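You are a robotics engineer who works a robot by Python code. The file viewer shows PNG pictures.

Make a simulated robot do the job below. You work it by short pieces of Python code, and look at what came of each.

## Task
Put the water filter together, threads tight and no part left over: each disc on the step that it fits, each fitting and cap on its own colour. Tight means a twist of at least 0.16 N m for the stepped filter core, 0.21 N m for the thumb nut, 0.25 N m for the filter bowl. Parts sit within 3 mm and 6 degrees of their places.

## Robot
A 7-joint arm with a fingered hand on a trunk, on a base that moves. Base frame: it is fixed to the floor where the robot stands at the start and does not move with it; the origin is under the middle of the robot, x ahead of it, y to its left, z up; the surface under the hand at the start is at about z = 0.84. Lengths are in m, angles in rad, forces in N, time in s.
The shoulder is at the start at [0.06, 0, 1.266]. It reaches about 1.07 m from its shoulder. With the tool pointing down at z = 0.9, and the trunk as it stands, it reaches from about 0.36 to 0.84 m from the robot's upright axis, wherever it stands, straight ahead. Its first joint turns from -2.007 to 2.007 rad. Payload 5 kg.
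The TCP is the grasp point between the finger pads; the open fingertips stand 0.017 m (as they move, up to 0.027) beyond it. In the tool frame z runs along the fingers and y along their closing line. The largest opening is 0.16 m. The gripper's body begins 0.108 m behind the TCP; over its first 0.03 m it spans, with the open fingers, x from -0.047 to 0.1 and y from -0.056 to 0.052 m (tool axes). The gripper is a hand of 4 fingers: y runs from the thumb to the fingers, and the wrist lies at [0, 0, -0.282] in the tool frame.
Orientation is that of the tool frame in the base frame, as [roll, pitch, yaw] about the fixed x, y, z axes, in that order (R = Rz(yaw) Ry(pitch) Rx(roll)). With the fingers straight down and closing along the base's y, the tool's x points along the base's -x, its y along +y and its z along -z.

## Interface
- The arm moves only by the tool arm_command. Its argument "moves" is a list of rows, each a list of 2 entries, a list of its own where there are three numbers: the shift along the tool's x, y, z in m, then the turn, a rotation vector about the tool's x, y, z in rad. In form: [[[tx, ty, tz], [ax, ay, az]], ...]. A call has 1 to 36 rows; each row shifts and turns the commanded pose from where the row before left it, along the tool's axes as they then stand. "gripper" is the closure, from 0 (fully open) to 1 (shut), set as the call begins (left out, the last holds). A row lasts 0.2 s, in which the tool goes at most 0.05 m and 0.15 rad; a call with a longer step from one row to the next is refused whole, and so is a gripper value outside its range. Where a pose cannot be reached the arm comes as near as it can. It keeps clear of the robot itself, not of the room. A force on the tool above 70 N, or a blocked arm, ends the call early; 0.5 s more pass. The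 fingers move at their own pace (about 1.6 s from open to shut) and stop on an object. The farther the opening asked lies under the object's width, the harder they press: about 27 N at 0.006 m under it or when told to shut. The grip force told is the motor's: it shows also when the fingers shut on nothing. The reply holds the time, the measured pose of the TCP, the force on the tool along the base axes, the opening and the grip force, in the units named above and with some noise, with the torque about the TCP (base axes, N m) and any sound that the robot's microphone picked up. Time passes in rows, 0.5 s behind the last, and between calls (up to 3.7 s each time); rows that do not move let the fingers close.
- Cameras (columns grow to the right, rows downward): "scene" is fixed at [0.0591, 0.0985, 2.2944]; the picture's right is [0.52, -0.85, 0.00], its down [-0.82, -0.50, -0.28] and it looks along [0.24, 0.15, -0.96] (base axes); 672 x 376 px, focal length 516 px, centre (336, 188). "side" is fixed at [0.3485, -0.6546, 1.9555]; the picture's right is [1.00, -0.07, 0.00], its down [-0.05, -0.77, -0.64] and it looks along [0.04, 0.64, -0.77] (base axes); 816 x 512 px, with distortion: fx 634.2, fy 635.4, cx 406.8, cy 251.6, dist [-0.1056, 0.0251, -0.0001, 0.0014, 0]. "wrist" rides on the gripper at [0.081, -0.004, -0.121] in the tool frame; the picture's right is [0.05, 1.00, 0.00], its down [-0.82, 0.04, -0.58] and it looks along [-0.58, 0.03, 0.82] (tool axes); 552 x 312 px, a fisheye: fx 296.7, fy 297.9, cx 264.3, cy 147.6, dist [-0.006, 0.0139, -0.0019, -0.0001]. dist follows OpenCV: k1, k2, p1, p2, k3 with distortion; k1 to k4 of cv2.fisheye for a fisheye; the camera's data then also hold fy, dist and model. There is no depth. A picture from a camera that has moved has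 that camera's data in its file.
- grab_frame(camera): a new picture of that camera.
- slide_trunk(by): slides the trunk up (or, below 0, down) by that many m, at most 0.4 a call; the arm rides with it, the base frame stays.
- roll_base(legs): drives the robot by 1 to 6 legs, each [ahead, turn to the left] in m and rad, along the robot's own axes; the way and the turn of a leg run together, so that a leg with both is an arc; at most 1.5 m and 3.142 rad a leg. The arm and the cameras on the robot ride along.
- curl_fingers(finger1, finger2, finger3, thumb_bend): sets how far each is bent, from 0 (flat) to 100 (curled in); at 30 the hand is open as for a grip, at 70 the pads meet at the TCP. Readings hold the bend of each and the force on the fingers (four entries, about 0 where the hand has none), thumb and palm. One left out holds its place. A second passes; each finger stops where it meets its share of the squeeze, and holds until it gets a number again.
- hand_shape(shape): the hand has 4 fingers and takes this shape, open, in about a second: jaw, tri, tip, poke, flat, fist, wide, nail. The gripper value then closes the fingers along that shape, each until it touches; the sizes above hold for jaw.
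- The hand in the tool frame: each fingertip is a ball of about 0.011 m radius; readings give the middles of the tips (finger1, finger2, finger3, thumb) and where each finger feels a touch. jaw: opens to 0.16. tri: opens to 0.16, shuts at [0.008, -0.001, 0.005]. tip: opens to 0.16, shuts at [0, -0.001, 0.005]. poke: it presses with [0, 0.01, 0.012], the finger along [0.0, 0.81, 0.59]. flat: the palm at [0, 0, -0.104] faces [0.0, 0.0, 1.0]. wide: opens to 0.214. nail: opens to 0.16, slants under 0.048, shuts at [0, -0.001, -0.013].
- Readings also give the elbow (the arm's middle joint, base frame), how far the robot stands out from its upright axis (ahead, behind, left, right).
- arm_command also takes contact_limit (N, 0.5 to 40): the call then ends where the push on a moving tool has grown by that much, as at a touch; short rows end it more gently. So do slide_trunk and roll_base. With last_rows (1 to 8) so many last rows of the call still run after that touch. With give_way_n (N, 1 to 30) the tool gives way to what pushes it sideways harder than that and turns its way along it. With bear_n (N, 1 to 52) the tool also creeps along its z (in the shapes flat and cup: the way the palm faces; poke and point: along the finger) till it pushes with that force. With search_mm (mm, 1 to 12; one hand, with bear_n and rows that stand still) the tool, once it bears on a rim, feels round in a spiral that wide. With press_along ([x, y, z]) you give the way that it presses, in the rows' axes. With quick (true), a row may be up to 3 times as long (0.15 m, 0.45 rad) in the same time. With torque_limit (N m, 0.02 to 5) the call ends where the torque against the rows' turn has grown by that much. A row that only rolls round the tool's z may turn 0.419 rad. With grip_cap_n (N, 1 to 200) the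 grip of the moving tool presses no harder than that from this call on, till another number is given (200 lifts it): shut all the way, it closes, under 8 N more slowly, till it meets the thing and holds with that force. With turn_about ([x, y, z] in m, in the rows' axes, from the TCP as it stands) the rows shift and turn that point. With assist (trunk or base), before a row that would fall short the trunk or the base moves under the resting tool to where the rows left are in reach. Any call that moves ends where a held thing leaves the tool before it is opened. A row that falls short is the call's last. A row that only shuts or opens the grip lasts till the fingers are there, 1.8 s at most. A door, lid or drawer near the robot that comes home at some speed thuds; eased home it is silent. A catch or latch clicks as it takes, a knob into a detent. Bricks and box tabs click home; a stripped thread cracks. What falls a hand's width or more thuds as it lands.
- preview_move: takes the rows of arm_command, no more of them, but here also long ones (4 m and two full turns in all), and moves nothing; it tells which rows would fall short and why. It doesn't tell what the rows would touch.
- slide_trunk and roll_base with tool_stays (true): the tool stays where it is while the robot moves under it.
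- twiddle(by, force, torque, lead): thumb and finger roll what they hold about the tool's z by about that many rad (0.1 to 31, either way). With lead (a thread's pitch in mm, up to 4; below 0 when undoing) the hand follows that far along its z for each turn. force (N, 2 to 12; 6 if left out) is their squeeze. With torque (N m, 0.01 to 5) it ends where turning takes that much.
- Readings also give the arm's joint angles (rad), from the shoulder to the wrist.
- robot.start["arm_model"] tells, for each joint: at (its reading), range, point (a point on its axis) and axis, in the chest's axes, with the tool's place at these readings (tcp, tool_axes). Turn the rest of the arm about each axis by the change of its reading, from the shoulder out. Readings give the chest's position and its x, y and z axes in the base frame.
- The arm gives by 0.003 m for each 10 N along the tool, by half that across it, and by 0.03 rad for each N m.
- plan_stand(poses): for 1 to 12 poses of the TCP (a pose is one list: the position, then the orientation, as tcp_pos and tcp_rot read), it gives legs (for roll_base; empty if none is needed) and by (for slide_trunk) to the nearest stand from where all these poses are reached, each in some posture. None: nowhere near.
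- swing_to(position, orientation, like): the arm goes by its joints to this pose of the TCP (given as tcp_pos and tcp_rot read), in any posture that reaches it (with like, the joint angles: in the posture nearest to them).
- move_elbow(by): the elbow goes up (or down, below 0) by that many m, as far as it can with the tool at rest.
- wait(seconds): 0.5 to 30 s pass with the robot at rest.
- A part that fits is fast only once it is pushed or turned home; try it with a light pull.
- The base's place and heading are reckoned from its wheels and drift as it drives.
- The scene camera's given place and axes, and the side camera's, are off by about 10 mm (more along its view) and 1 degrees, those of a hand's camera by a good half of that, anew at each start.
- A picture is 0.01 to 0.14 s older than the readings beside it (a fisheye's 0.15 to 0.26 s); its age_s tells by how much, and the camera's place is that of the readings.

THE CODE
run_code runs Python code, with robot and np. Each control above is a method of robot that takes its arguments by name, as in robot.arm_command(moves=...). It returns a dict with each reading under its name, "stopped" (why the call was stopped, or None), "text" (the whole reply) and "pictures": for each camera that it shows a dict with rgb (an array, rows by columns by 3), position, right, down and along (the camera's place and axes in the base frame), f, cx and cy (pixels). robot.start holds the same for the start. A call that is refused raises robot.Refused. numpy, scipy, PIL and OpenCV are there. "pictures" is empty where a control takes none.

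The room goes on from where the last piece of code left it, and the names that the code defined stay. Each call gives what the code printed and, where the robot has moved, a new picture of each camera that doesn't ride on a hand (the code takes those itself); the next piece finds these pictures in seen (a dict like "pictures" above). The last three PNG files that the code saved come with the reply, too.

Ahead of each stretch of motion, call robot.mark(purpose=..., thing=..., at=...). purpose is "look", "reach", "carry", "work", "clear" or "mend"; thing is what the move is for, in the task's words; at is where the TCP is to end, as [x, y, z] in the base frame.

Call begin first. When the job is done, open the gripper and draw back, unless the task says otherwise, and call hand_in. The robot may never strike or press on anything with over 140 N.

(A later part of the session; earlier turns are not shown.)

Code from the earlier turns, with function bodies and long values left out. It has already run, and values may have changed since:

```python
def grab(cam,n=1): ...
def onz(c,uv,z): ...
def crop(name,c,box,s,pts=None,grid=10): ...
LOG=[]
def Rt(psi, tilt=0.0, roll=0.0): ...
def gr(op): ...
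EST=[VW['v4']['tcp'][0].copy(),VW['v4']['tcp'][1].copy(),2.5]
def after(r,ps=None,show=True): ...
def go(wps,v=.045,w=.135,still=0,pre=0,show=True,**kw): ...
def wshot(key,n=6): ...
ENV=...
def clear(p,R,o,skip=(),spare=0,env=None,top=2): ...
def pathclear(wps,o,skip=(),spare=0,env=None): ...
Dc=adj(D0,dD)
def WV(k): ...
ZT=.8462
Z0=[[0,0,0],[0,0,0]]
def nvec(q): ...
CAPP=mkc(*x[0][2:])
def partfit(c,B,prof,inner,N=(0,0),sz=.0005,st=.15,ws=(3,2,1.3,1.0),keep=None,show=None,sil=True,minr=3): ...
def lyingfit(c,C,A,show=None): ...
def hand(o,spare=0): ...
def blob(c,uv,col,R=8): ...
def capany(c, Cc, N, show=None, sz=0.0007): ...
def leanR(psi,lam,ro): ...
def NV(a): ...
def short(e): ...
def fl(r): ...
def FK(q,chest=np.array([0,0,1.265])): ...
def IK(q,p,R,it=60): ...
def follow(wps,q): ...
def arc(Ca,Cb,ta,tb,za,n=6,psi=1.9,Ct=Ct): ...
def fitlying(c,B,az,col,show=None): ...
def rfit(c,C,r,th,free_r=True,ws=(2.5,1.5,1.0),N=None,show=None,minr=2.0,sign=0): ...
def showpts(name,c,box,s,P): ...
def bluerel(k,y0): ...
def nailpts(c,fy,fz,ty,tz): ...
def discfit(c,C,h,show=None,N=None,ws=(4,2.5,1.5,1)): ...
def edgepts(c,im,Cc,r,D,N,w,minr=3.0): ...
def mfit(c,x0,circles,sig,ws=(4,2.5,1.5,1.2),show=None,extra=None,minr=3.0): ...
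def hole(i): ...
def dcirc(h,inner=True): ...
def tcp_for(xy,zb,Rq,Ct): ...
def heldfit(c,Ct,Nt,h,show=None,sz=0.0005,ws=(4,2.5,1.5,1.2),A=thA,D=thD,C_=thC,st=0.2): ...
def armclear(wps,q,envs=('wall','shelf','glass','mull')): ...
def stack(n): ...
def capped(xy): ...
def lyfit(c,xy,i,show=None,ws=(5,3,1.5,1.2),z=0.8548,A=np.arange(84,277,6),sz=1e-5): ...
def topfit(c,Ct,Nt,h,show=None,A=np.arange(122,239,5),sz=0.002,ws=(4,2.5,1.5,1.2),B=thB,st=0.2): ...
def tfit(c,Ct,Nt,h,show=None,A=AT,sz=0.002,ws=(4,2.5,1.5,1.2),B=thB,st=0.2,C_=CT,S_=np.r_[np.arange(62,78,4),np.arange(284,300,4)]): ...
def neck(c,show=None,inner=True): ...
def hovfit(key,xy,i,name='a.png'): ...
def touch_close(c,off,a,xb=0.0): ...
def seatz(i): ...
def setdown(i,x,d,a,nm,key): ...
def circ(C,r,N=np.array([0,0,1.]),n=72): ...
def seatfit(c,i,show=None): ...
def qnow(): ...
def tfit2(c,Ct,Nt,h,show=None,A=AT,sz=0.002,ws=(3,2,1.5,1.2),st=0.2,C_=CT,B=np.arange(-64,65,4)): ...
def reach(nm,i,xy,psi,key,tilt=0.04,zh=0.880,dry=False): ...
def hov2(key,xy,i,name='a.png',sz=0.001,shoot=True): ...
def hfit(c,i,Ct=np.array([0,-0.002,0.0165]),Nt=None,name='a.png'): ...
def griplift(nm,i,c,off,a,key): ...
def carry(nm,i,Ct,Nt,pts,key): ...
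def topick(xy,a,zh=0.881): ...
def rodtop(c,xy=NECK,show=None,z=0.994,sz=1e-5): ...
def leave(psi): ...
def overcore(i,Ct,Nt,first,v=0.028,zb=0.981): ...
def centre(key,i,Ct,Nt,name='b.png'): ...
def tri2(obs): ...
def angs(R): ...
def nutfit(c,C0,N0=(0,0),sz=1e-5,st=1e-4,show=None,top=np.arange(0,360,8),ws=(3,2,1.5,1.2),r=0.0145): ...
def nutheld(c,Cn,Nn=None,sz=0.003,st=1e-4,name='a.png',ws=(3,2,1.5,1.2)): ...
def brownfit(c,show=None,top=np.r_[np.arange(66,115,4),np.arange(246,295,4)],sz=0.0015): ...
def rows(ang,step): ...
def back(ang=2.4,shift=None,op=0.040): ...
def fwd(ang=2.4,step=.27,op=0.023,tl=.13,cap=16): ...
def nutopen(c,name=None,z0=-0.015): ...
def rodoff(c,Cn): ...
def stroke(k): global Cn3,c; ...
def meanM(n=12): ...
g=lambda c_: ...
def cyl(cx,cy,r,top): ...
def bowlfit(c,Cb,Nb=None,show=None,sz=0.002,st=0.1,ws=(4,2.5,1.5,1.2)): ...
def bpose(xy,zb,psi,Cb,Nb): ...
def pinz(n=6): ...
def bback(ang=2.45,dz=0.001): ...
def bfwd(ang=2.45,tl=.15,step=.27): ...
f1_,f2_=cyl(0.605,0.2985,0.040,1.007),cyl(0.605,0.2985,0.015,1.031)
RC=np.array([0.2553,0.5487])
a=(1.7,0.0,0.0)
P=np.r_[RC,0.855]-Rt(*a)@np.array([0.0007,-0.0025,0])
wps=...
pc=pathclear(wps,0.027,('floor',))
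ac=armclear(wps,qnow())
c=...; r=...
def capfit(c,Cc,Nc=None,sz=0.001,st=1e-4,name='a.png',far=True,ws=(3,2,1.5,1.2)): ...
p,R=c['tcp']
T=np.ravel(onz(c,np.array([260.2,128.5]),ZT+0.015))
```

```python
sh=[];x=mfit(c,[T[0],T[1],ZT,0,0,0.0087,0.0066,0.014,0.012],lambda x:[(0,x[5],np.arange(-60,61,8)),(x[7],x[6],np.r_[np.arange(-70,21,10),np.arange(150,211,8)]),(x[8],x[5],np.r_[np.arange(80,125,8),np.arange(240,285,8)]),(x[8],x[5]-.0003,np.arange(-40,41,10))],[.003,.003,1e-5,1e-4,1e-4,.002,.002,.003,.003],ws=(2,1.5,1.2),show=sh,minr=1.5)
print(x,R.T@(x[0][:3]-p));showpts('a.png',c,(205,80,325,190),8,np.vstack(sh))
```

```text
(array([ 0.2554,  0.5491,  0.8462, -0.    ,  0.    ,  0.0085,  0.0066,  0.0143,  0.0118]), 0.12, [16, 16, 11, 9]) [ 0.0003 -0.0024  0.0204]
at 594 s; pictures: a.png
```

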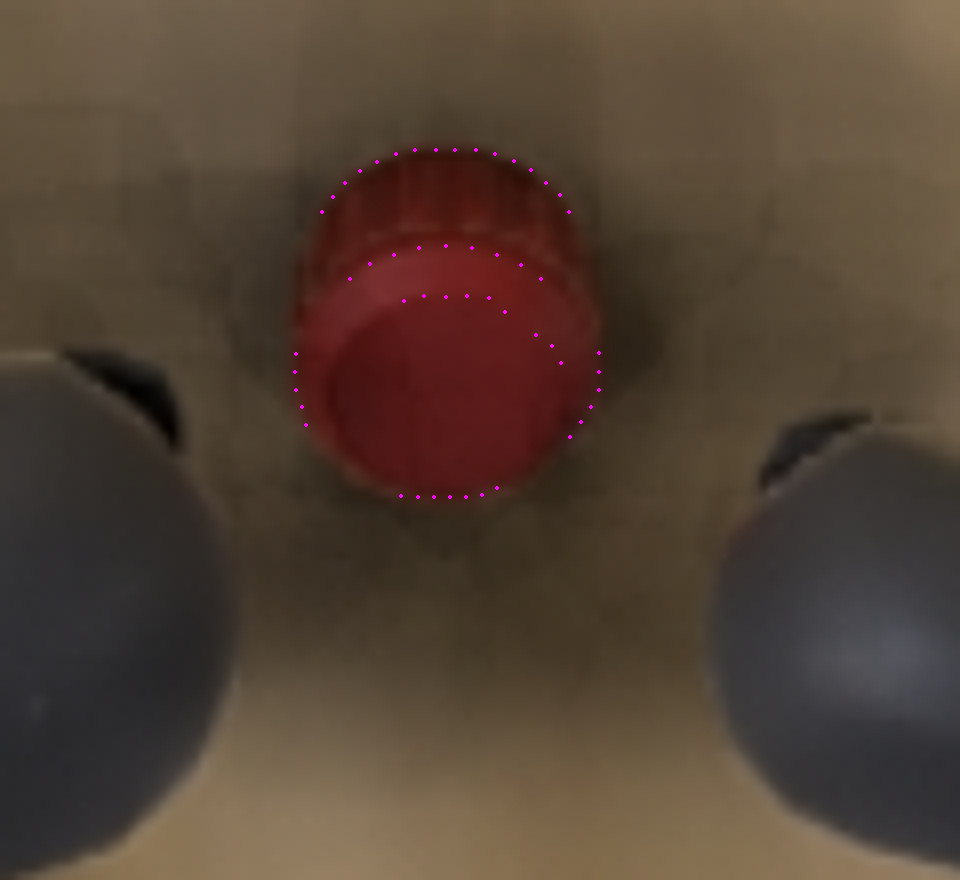

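```python
def capfit(c,Cc,Nc=None,sz=0.001,st=1e-4,name='a.png',ws=(3,2,1.5,1.2)):
    p,R=c['tcp'];sh=[];N=np.array([0,0,1.]) if Nc is None else R@Nc
    x=mfit(c,np.r_[p+R@Cc,N[:2]/N[2]],lambda x:[(0,0.0085,np.arange(-64,65,8)),(0.0143,0.0066,np.r_[np.arange(-40,31,10),np.arange(156,205,8)]),(0.0118,0.0082,np.arange(-40,41,10))],[.003,.003,sz,st,st],ws=ws,show=sh,minr=1.5)
    Cc=R.T@(x[0][:3]-p);Nc=R.T@NV(x[0][3:5]);print('cap',x,Cc,Nc)
    if name: showpts(name,c,(205,80,325,190),8,np.vstack(sh))
    return x[0],Cc,Nc
a=(1.7,0.0,0.0);Q=p+R@np.array([-0.0002,-0.0003,0.0])
r=go([(Q[0],Q[1],0.8522)+a],v=0.005,contact_limit=3);fl(r)
if not r['stopped']:
    r=after(robot.arm_command(moves=[Z0]*11,gripper=1,grip_cap_n=5));fl(r);print(r['fingertips'])
c=wshot('C2',4);x,Cc,Nc=capfit(c,np.array([0.0005,-0.002,0.0065]))
```

```text
t 595.4 stop: None | pos [0.2536 0.5492 0.8528] psi/tilt [ 1.699 -0.005 -0.001] F [0.8, -0.1, 0.2] M [-0.01, 0.03, -0.03] open 0.0225 grip 0.0
['bend: [1.0, 70.0, 1.0, 55.0]', 'finger forces: [0.1, 0.0, 0.0, 0.0, 0.0, 0.0]']
t 598.4 stop: None | pos [0.2509 0.5496 0.8532] psi/tilt [ 1.699 -0.005 -0.001] F [0.7, 0.3, 0.4] M [0.0, 0.01, -0.03] open 0.0089 grip 5.5
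['mean force: [-0.18, -0.04, 1.03]', 'bend: [23.0, 73.0, 22.0, 58.0]', 'finger forces: [0.0, 4.8, 0.1, 0.0, 4.3, 0.0]', 'touch: [-, [0.0005, 0.0068, -0.0042], -, [-0.0006, -0.0104, -0.003]]']
[[0.0303, 0.0994, 0.002], [-0.0001, 0.0136, -0.0117], [-0.0297, 0.0992, 0.0023], [-0.0003, -0.0176, -0.0143]]
shot C2 tcp [0.2514 0.5498 0.8529] [ 1.6976 -0.0036 -0.0013]
cap (array([ 0.2534,  0.5503,  0.8461,  0.    , -0.    ]), 0.19, [17, 15, 7]) [-0.0003 -0.002   0.0068] [ 0.0036  0.0013 -1.    ]
at 598 s; pictures: scene, side, a.png
```

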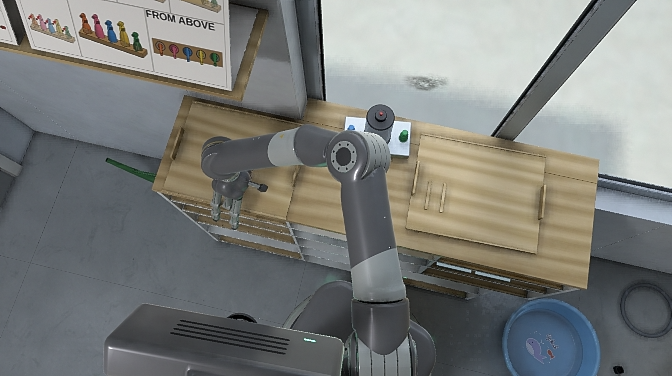

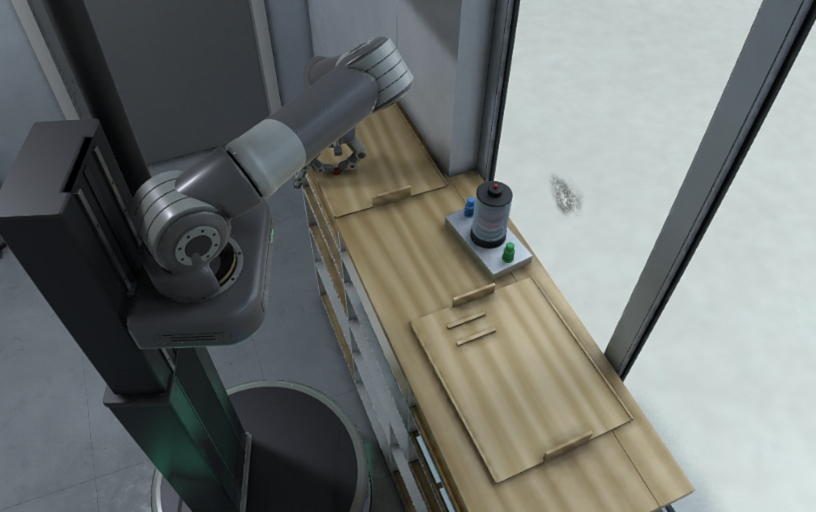

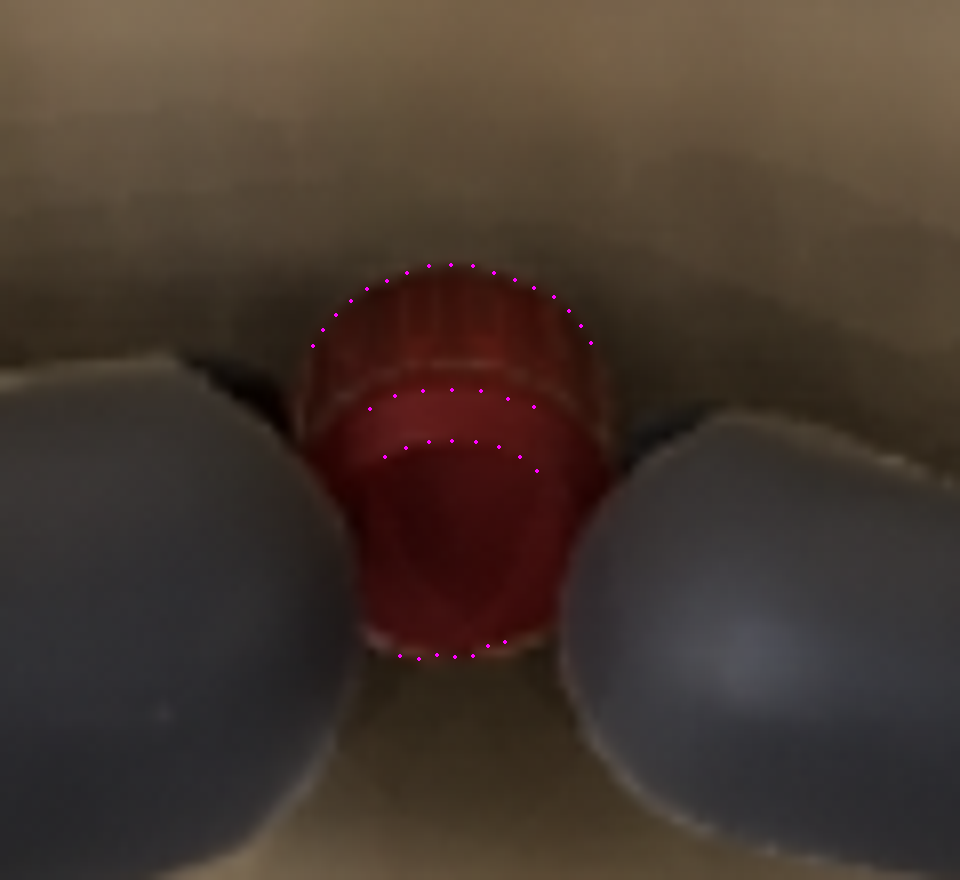

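```python
ENV.pop('rcap',None)
robot.mark(purpose='carry',thing='red cap',at=[0.605,0.2986,1.03])
p=EST[0].copy()
r=go([(p[0],p[1],0.862)+a,(p[0]+0.008,p[1]-0.002,0.878)+a],v=0.007,grip_cap_n=6);fl(r)
c=wshot('C3',4);x,Cc,Nc=capfit(c,Cc,Nc,st=0.1)
```

```text
t 599.6 stop: None | pos [0.2619 0.5479 0.8773] psi/tilt [1.698 0.008 0.005] F [0.0, 0.9, -0.3] M [0.02, -0.03, -0.01] open 0.0078 grip 5.5
['bend: [26.0, 73.0, 27.0, 58.0]', 'finger forces: [0.0, 4.8, 0.0, 0.0, 4.8, 0.0]', 'touch: [-, [0.0013, 0.0071, -0.0027], -, [-0.0018, -0.0092, -0.0019]]']
shot C3 tcp [0.2608 0.5479 0.8778] [1.697  0.0087 0.0044]
cap (array([ 0.2631,  0.5484,  0.8709, -0.0274, -0.0345]), 0.14, [17, 15, 6]) [-0.0002 -0.0023  0.007 ] [ 0.0221  0.0271 -0.9994]
at 600 s; pictures: scene, side, a.png
```

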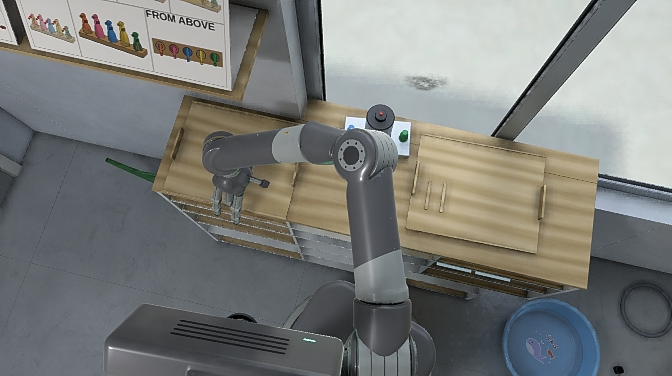

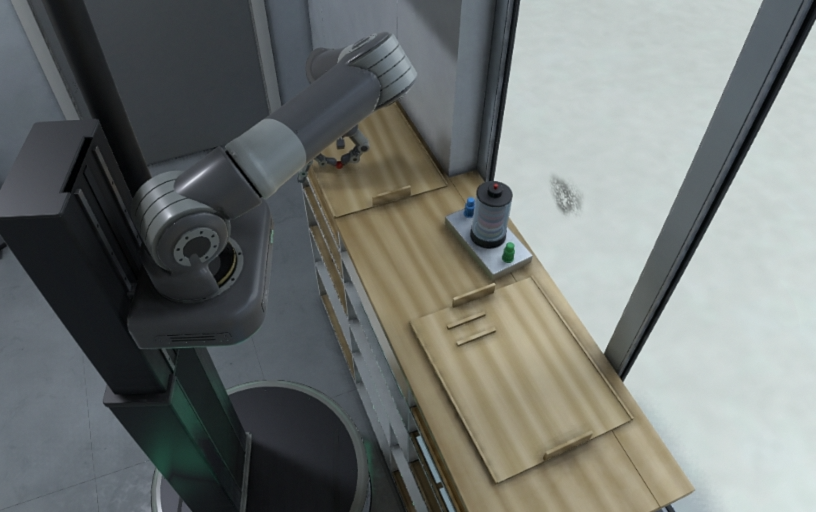

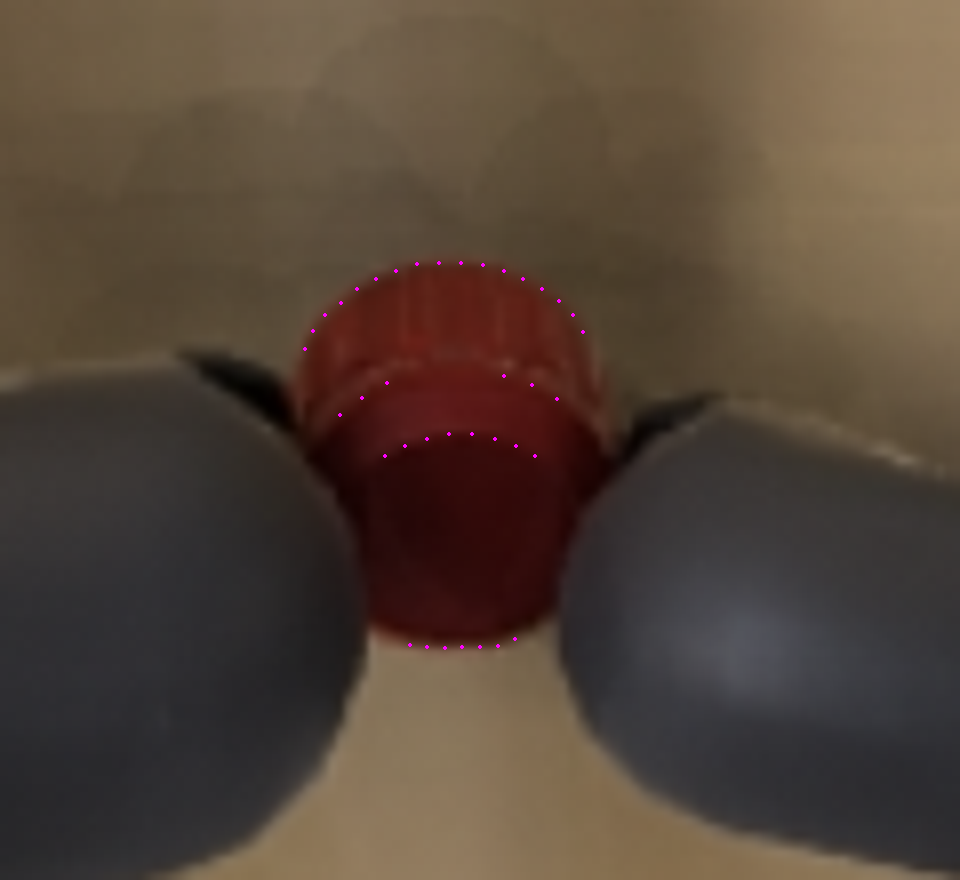

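```python
a=(1.4,0.0,-0.01);Q=np.r_[0.6052,0.2984,1.039]-Rt(*a)@Cc
wps=[(0.285,0.54,0.888,1.68,0,0),(0.37,0.49,0.915,1.6,0,0),(0.47,0.415,0.985,1.5,0,0),(0.55,0.35,1.05,1.43,0,-.005),(Q[0]-0.012,Q[1]+0.011,1.055)+a,tuple(Q)+a]
pc=pathclear(wps,0.008,('floor',),spare=1);ac=armclear(wps,qnow());print(pc,ac)
if pc[0][0]>6 and ac[0][0]>0.025:
    r=go(wps,v=0.021,still=1);fl(r)
    c=wshot('C4',4);x,Cc2,Nc2=capfit(c,Cc,Nc,st=0.1,name=None);crop('a.png',c,(195,50,335,180),7)
```

```text
((16.1, 'f2', 'bowl'), array([0.603, 0.299, 1.046])) ((0.052, 'glass', array([0.603, 0.299, 1.046])), array([ 0.17,  1.06,  1.13,  1.5 ,  2.58, -1.46,  1.69]), np.float64(0.0))
t 604.8 stop: None | pos [0.6061 0.2995 1.0454] psi/tilt [ 1.405 -0.007 -0.016] F [-0.4, 0.4, 0.2] M [0.02, 0.01, 0.02] open 0.0078 grip 5.8
['bend: [26.0, 73.0, 27.0, 58.0]', 'finger forces: [0.0, 4.5, 0.0, 0.0, 4.6, 0.1]', 'touch: [-, [0.0011, 0.0068, -0.0028], -, [-0.0016, -0.0104, -0.0025]]']
shot C4 tcp [0.6055 0.2997 1.0454] [ 1.4063 -0.007  -0.0149]
cap (array([ 0.6077,  0.2992,  1.0385, -0.0144, -0.0045]), 0.31, [17, 15, 9]) [ 0.0001 -0.0024  0.0068] [ 0.0137  0.0284 -0.9995]
at 605 s; pictures: scene, side, a.png
```

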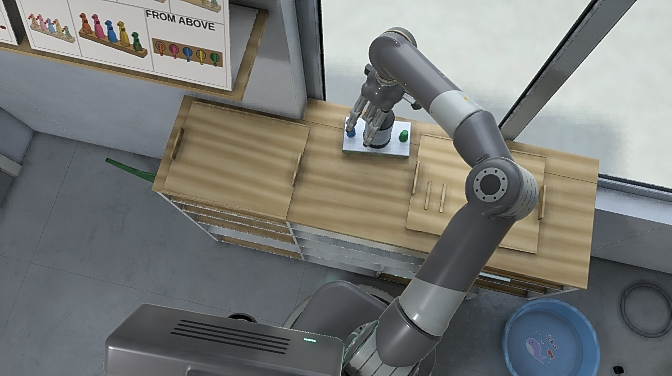

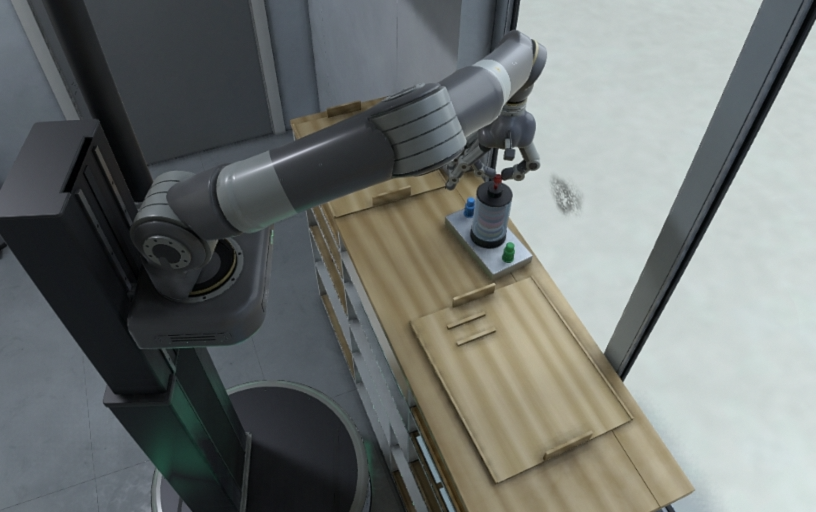

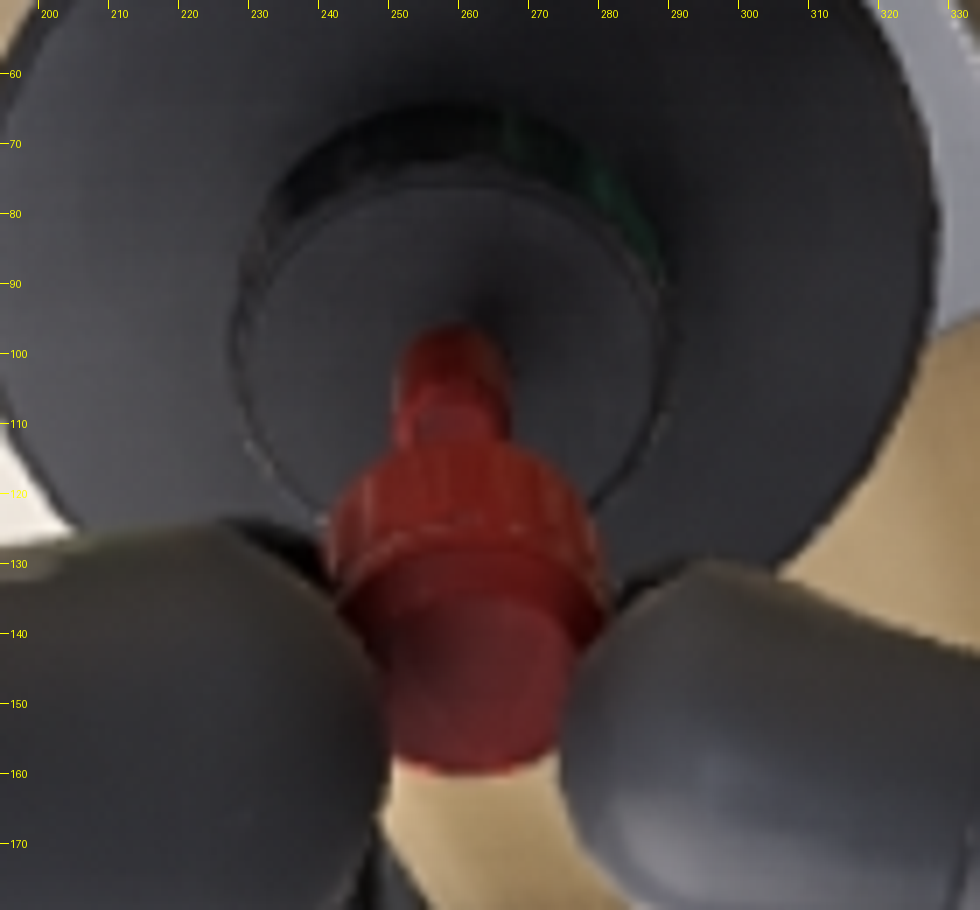

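```python
p,R=c['tcp'];sh=[]
xl=mfit(c,[0.6055,0.2985,1.0063,0,0],lambda x:[(0,0.0363,np.arange(-80,81,5)),(-0.0012,0.0384,np.r_[np.arange(92,125,4),np.arange(240,270,4)]),(-0.0044,0.0384,np.arange(-60,61,5))],[.005,.005,.002,1e-4,1e-4],ws=(4,2.5,1.5,1.2),show=sh);print('lid',xl)
cB=WV('B1');pb=mfit(cB,[0.6258,0.0646,0.978,0,0,0.0144,0.0036],lambda x:[(x[5],x[6],np.arange(-70,71,10))],[1e-5,1e-5,1e-5,1e-4,1e-4,.001,.001],ws=(2,1.2));print('pin base in B1',pb)
xp=mfit(c,np.r_[xl[0][:3],0,0],lambda x:[(pb[0][5],pb[0][6],np.arange(-80,81,10))],[.003,.003,1e-5,1e-4,1e-4],ws=(3,2,1.2),show=sh);print('pin',xp)
print('delta lid',xl[0][:2]-x[:2],'pin',xp[0][:2]-x[:2],'gap',x[2]-(xl[0][2]+0.0238))
showpts('a.png',c,(180,10,345,175),6,np.vstack(sh))
```

```text
lid (array([0.6076, 0.2966, 1.004 , 0.    , 0.    ]), 0.13, [29, 17, 24])
pin base in B1 (array([ 0.6258,  0.0646,  0.978 , -0.    ,  0.    ,  0.0146,  0.0041]), 0.16, [15])
pin (array([ 0.6078,  0.2968,  1.004 , -0.    , -0.    ]), 0.26, [16])
delta lid [-0.     -0.0026] pin [ 0.0001 -0.0024] gap 0.010726648389023152
at 605 s; pictures: a.png
```

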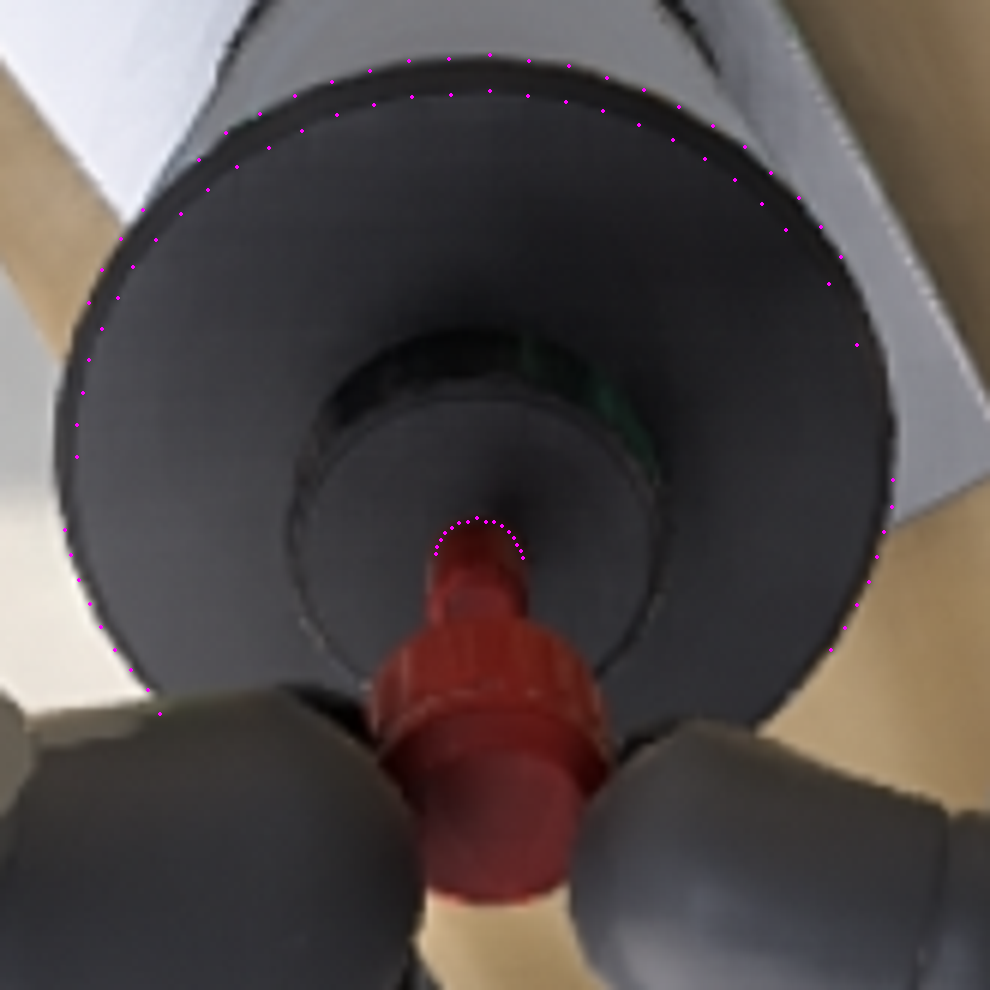

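```python
Q=p+np.array([0.0,-0.0027,-0.0065]);a=(1.4,-0.004,-0.018)
r=go([tuple(Q)+a],v=0.004,still=1);fl(r)
def pinmeas(key):
    c=wshot(key,4);p,R=c['tcp'];sh=[];x,Cc2,Nc2=capfit(c,Cc,Nc,st=0.1,name=None,sz=0.0005)
    xl=mfit(c,[0.6068,0.297,1.005,0,0],lambda x:[(0,0.0363,np.arange(-80,81,5)),(-0.0012,0.0384,np.r_[np.arange(84,112,4),np.arange(252,276,4)]),(-0.0044,0.0384,np.arange(-60,61,5))],[.005,.005,.002,1e-4,1e-4],ws=(4,2.5,1.5,1.2),show=sh);print('lid',xl)
    xp=mfit(c,np.r_[xl[0][:3],0,0],lambda x:[(pb[0][5],pb[0][6],np.arange(-70,71,10))],[.003,.003,1e-5,1e-4,1e-4],ws=(2,1.2),show=sh);print('pin',xp)
    print('delta lid',xl[0][:2]-x[:2],'pin',xp[0][:2]-x[:2],'cap base above knob',x[2]-(xl[0][2]+0.0146))
    showpts('a.png',c,(180,10,345,175),6,np.vstack(sh));return c,x,xl[0],xp[0]
c,x,xl,xp=pinmeas('C5')
```

```text
t 605.6 stop: None | pos [0.6053 0.2982 1.0406] psi/tilt [ 1.4   -0.006 -0.015] F [-0.1, 0.2, 0.5] M [0.01, 0.02, 0.02] open 0.0078 grip 6.3
['bend: [26.0, 73.0, 27.0, 58.0]', 'finger forces: [0.1, 4.6, 0.0, 0.0, 4.6, 0.0]', 'touch: [-, [0.0007, 0.0076, -0.0029], -, [-0.0006, -0.0107, -0.0022]]']
shot C5 tcp [0.6052 0.2978 1.0393] [ 1.3992 -0.0071 -0.014 ]
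cap (array([0.6074, 0.2972, 1.0322, 0.0003, 0.0071]), 0.26, [16, 13, 7]) [ 0.0001 -0.0024  0.007 ] [ 0.      0.015  -0.9999]
lid (array([ 0.6053,  0.298 ,  1.0049, -0.    ,  0.    ]), 0.17, [26, 13, 24])
pin (array([ 0.6053,  0.298 ,  1.0049, -0.    ,  0.    ]), 0.18, [13])
delta lid [-0.0021  0.0008] pin [-0.002   0.0008] cap base above knob 0.012747512723077614
at 606 s; pictures: scene, side, a.png
```

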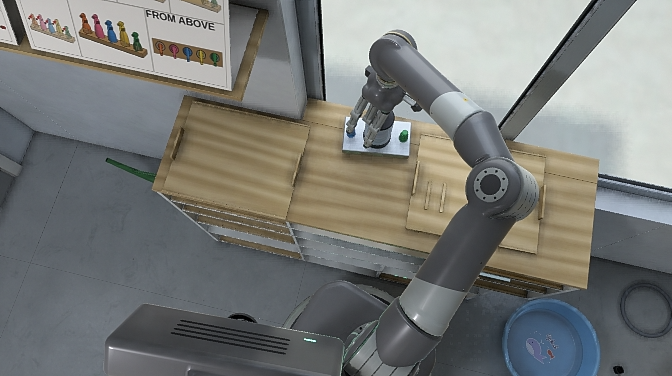

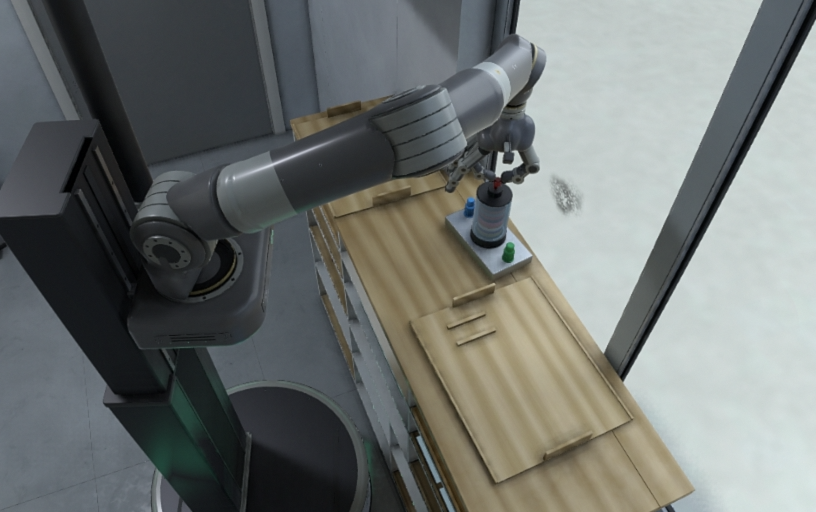

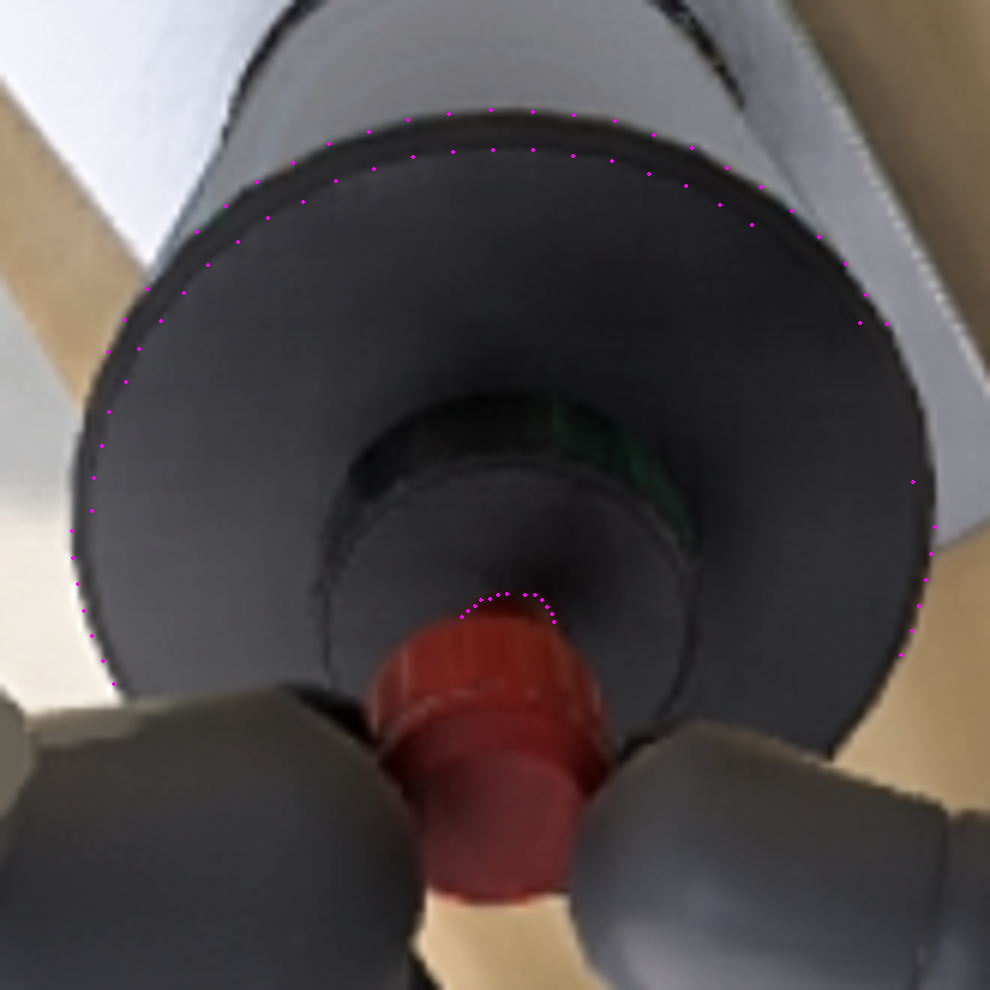

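```python
c,x,xl,xp=pinmeas('C6')
print(x,xl,xp)
print({k:v for k,v in c.items() if k not in('rgb',)} if isinstance(c,dict) else type(c))
s=grab('side',8);S=dict(Dc,rgb=s['rgb']);crop('b.png',S,(455,170,535,265),11)
print(a)
```

```text
shot C6 tcp [0.6051 0.2978 1.039 ] [ 1.3991 -0.0076 -0.0138]
cap (array([0.6072, 0.2972, 1.032 , 0.0031, 0.005 ]), 0.23, [17, 14, 7]) [ 0.0001 -0.0023  0.0069] [ 0.0022  0.0116 -0.9999]
lid (array([ 0.6052,  0.2981,  1.0046, -0.    ,  0.    ]), 0.17, [26, 13, 24])
pin (array([ 0.6052,  0.2981,  1.0046, -0.    ,  0.    ]), 0.16, [14])
delta lid [-0.0021  0.0009] pin [-0.002   0.0009] cap base above knob 0.012818415299076458
[0.6072 0.2972 1.032  0.0031 0.005 ] [ 0.6052  0.2981  1.0046 -0.      0.    ] [ 0.6052  0.2981  1.0046 -0.      0.    ]
{'position': array([0.6012, 0.2287, 1.144 ]), 'right': array([-0.994 ,  0.1065,  0.0267]), 'down': array([0.1024, 0.8108, 0.5763]), 'along': array([ 0.0397,  0.5755, -0.8168]), 'f': 296.7, 'cx': 264.3, 'cy': 147.6, 'fy': 297.9, 'dist': array([-0.006 ,  0.0139, -0.0019, -0.0001]), 'model': 'fisheye', 'age_s': 0.181, 'f32': array([[[249.5 , 242.  , 231.25],
        [250.25, 243.25, 232.75],
        [250.5 , 243.25, 233.25],
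        ...,
        [122.  , 122.  , 124.25],
        [121.75, 121.25, 123.75],
        [117.75, 117.5 , 119.75]],

       [[250.25, 243.75, 233.  ],
        [249.75, 242.75, 232.25],
        [250.25, 243.25, 232.75],
        ...,
        [121.75, 121.25, 124.  ],
        [120.5 , 120.  , 122.5 ],
        [118.5 , 117.5 , 119.75]],

       [[250.5 , 244.  , 232.5 ],
        [249.25, 242.75, 232.  ],
        [250.  , 243.  , 232.5 ],
        ...,
        [121.  , 120.5 , 123.5 ],
        [120.  , 119.25, 122.5 ],
        [119.  , 117.75, 120.5 ]],

       ...,

       [[224.5 , 218.  , 206.5 ],
        [225.25, 218.5 , 207.  ],
        [225.25, 218.25, 207.  ],
        ...,
        [ 58.  ,  56.75,  58.  ],
        [ 59.5 ,  59.  ,  59.75],
        [ 58.5 ,  58.5 ,  59.5 ]],

       [[225.5 , 219.25, 208.25],
        [224.75, 218.  , 207.  ],
        [224.  , 217.  , 205.75],
        ...,
        [ 60.5 ,  60.25,  61.5 ],
        [ 59.5 ,  59.5 ,  61.5 ],
        [ 61.  ,  61.25,  63.5 ]],

       [[227.75, 221.75, 210.75],
        [227.75, 220.75, 209.75],
        [224.25, 217.25, 205.75],
        ...,
        [ 62.25,  62.25,  64.25],
        [ 61.75,  62.  ,  64.25],
        [ 62.5 ,  62.75,  65.5 ]]], shape=(312, 552, 3), dtype=float32), 'raw': (array([0.6048, 0.2979, 1.0382]), array([[-0.1713, -0.9851, -0.0144],
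       [-0.9852,  0.1714, -0.0067],
       [ 0.0091,  0.0131, -0.9999]])), 'tcp': (array([0.6051, 0.2978, 1.039 ]), array([[-0.1709, -0.9852, -0.0149],
       [-0.9853,  0.171 , -0.0051],
       [ 0.0076,  0.0138, -0.9999]])), 'tips': array([[ 0.0298,  0.0948,  0.0036],
       [ 0.0005,  0.0136, -0.0114],
       [-0.0304,  0.0951,  0.0035],
       [-0.0003, -0.0176, -0.0143]])}
(1.4, -0.004, -0.018)
at 606 s; pictures: a.png, b.png
```

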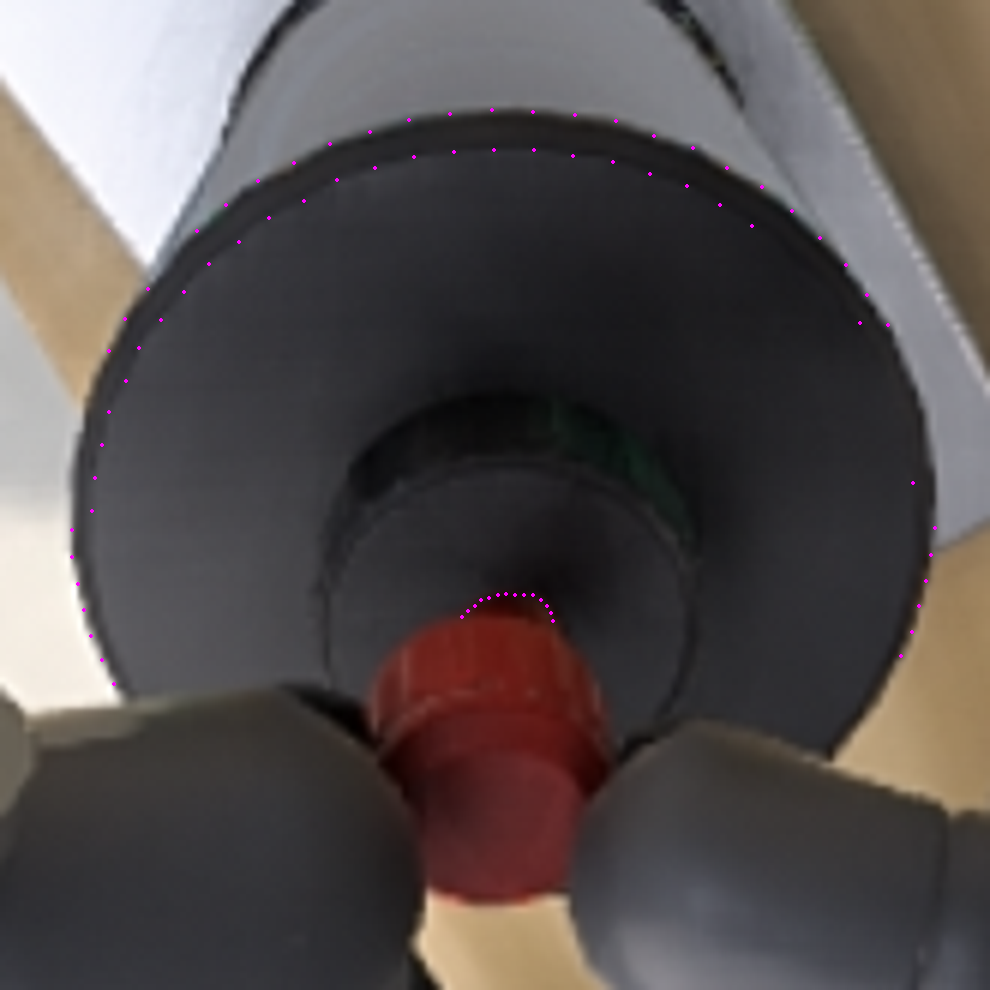

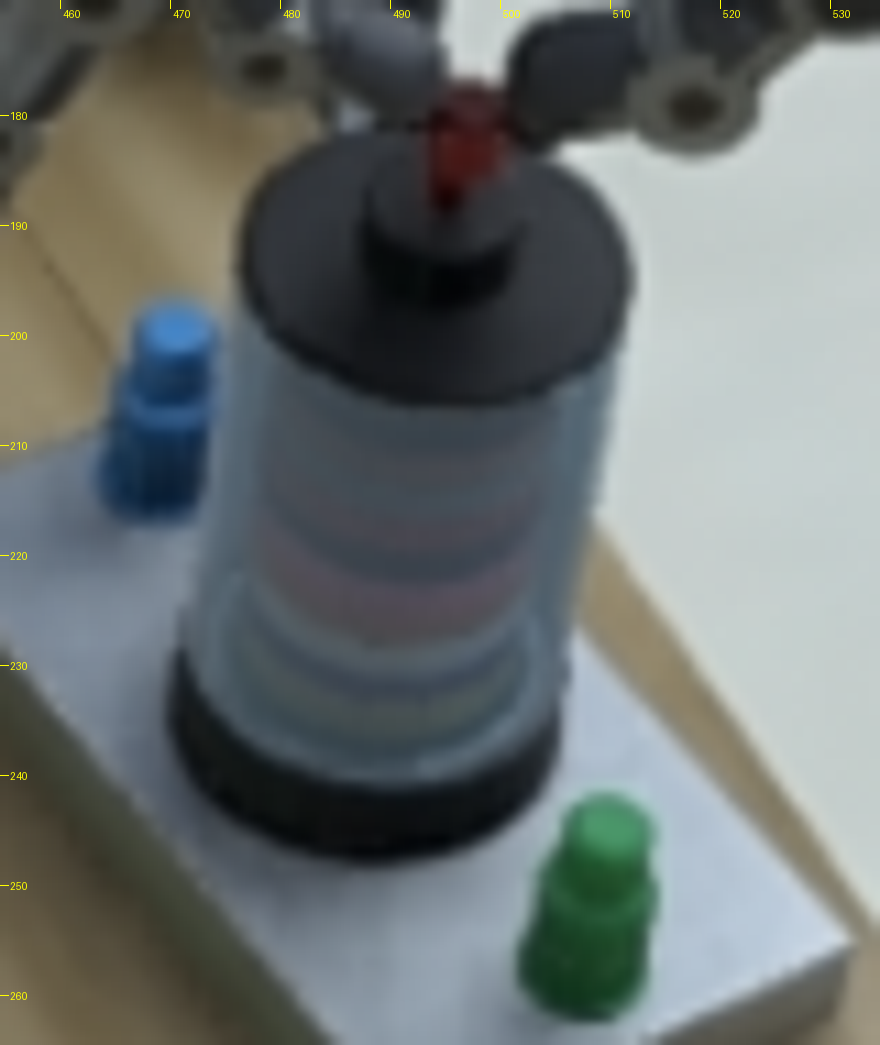

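```python
import dis
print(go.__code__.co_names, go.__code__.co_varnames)
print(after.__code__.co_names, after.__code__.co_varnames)
print(EST)
print(type(LOG), len(LOG))
try:
    for l in LOG[-4:]: print(str(l)[:600])
except Exception as e: print(e)
dis.dis(go)
```

```text
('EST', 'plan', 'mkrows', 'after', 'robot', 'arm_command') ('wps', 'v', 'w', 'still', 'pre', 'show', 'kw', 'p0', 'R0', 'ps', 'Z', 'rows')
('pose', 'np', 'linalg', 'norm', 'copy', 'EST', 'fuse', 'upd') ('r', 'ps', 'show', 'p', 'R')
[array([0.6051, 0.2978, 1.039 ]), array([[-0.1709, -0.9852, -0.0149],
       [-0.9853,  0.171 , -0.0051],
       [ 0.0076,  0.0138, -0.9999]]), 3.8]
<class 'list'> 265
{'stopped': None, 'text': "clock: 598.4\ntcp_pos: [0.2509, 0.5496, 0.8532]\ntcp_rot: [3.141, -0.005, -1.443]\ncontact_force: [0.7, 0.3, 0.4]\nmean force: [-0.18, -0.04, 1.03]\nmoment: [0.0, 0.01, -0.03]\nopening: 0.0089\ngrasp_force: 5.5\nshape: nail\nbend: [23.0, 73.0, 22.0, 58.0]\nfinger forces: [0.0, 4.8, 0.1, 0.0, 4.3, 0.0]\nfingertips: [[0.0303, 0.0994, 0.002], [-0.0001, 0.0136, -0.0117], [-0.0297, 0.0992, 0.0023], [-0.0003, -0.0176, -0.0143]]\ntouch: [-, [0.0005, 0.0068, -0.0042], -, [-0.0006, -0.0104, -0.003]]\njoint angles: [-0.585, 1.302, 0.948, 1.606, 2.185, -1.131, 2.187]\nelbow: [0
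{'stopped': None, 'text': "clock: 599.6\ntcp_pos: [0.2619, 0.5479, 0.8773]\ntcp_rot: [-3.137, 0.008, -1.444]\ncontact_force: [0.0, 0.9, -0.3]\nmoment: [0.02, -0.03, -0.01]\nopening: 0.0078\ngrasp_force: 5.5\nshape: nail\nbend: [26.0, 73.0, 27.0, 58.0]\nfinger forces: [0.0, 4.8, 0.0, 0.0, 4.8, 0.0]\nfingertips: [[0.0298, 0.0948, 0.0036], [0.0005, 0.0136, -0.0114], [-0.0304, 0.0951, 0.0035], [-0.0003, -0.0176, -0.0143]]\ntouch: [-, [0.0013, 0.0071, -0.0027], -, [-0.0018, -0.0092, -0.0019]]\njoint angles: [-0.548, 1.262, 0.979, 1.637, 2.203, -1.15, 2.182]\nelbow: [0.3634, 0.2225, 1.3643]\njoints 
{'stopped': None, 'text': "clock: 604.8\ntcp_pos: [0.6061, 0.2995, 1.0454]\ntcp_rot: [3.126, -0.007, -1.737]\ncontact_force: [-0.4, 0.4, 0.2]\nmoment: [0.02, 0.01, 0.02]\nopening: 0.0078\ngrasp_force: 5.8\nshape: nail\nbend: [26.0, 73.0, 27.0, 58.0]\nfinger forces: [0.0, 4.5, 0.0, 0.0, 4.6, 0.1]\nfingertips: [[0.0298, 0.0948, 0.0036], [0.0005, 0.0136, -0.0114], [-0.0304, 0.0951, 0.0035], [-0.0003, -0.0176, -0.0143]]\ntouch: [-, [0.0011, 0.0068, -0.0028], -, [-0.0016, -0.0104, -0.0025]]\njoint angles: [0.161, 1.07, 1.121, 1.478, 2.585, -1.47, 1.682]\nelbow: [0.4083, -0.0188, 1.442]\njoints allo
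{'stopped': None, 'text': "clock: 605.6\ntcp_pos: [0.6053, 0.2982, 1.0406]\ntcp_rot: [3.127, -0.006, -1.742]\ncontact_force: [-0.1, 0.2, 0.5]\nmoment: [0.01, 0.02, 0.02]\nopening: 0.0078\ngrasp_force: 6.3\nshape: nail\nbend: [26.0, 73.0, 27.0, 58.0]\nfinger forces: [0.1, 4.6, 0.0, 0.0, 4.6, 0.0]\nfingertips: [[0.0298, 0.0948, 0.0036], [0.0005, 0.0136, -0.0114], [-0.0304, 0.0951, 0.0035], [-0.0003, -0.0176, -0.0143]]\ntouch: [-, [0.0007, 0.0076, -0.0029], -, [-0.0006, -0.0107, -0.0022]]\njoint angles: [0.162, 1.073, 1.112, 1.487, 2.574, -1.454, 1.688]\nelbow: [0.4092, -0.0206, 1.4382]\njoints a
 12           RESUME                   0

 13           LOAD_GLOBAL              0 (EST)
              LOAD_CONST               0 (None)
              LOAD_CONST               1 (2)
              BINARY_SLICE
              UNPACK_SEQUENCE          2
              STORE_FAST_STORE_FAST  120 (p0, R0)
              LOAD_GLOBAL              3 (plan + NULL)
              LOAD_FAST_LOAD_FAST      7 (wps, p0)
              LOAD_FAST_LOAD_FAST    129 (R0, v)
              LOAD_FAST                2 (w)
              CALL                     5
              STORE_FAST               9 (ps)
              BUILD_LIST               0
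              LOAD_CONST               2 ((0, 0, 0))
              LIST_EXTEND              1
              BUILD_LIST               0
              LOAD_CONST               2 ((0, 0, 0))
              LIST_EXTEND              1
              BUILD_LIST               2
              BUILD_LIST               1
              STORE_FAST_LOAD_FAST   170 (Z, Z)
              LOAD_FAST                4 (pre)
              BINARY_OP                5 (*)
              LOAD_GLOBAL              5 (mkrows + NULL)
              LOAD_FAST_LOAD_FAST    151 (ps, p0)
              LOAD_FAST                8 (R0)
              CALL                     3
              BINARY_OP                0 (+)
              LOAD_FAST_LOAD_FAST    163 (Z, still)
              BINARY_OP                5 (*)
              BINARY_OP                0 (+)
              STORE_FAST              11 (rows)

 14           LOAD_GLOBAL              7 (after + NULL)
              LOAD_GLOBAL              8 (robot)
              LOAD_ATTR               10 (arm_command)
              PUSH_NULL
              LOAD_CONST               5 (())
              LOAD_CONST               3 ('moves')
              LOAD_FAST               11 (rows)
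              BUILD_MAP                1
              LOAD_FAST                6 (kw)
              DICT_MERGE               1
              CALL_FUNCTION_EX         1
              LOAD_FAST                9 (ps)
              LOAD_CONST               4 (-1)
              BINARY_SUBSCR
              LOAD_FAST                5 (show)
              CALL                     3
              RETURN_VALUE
at 606 s; pictures: none, as the robot has not moved
```

```python
robot.mark(purpose='carry',thing='red cap',at=[0.6031,0.2987,1.027])
r=go([(0.6031,0.2987,1.0375,*a)],v=0.002,still=1,contact_limit=3.5); fl(r)
c,x,xl,xp=pinmeas('C7')
s=grab('side',8);S=dict(Dc,rgb=s['rgb']);crop('b.png',S,(475,165,515,205),22)
```

```text
t 606.6 stop: None | pos [0.6047 0.299  1.0391] psi/tilt [ 1.399  0.001 -0.019] F [1.0, 0.0, 0.6] M [-0.04, 0.0, 0.02] open 0.0078 grip 5.8
['bend: [26.0, 73.0, 27.0, 58.0]', 'finger forces: [0.1, 4.6, 0.0, 0.1, 4.6, 0.0]', 'touch: [-, [0.0003, 0.0071, -0.0028], -, [0.0, -0.0094, -0.0022]]']
shot C7 tcp [0.6037 0.2983 1.0378] [ 1.3984  0.0003 -0.0192]
cap (array([ 0.6058,  0.2979,  1.0308,  0.006 , -0.0044]), 0.21, [17, 13, 7]) [ 0.0001 -0.0023  0.007 ] [ 0.003   0.0125 -0.9999]
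lid (array([ 0.6061,  0.298 ,  1.0058, -0.    ,  0.    ]), 0.17, [28, 13, 24])
pin (array([ 0.6057,  0.2988,  1.0058, -0.    ,  0.    ]), 0.43, [9])
delta lid [0.0002 0.0001] pin [-0.0001  0.0009] cap base above knob 0.01037688042935514
at 607 s; pictures: scene, side, a.png, b.png
```

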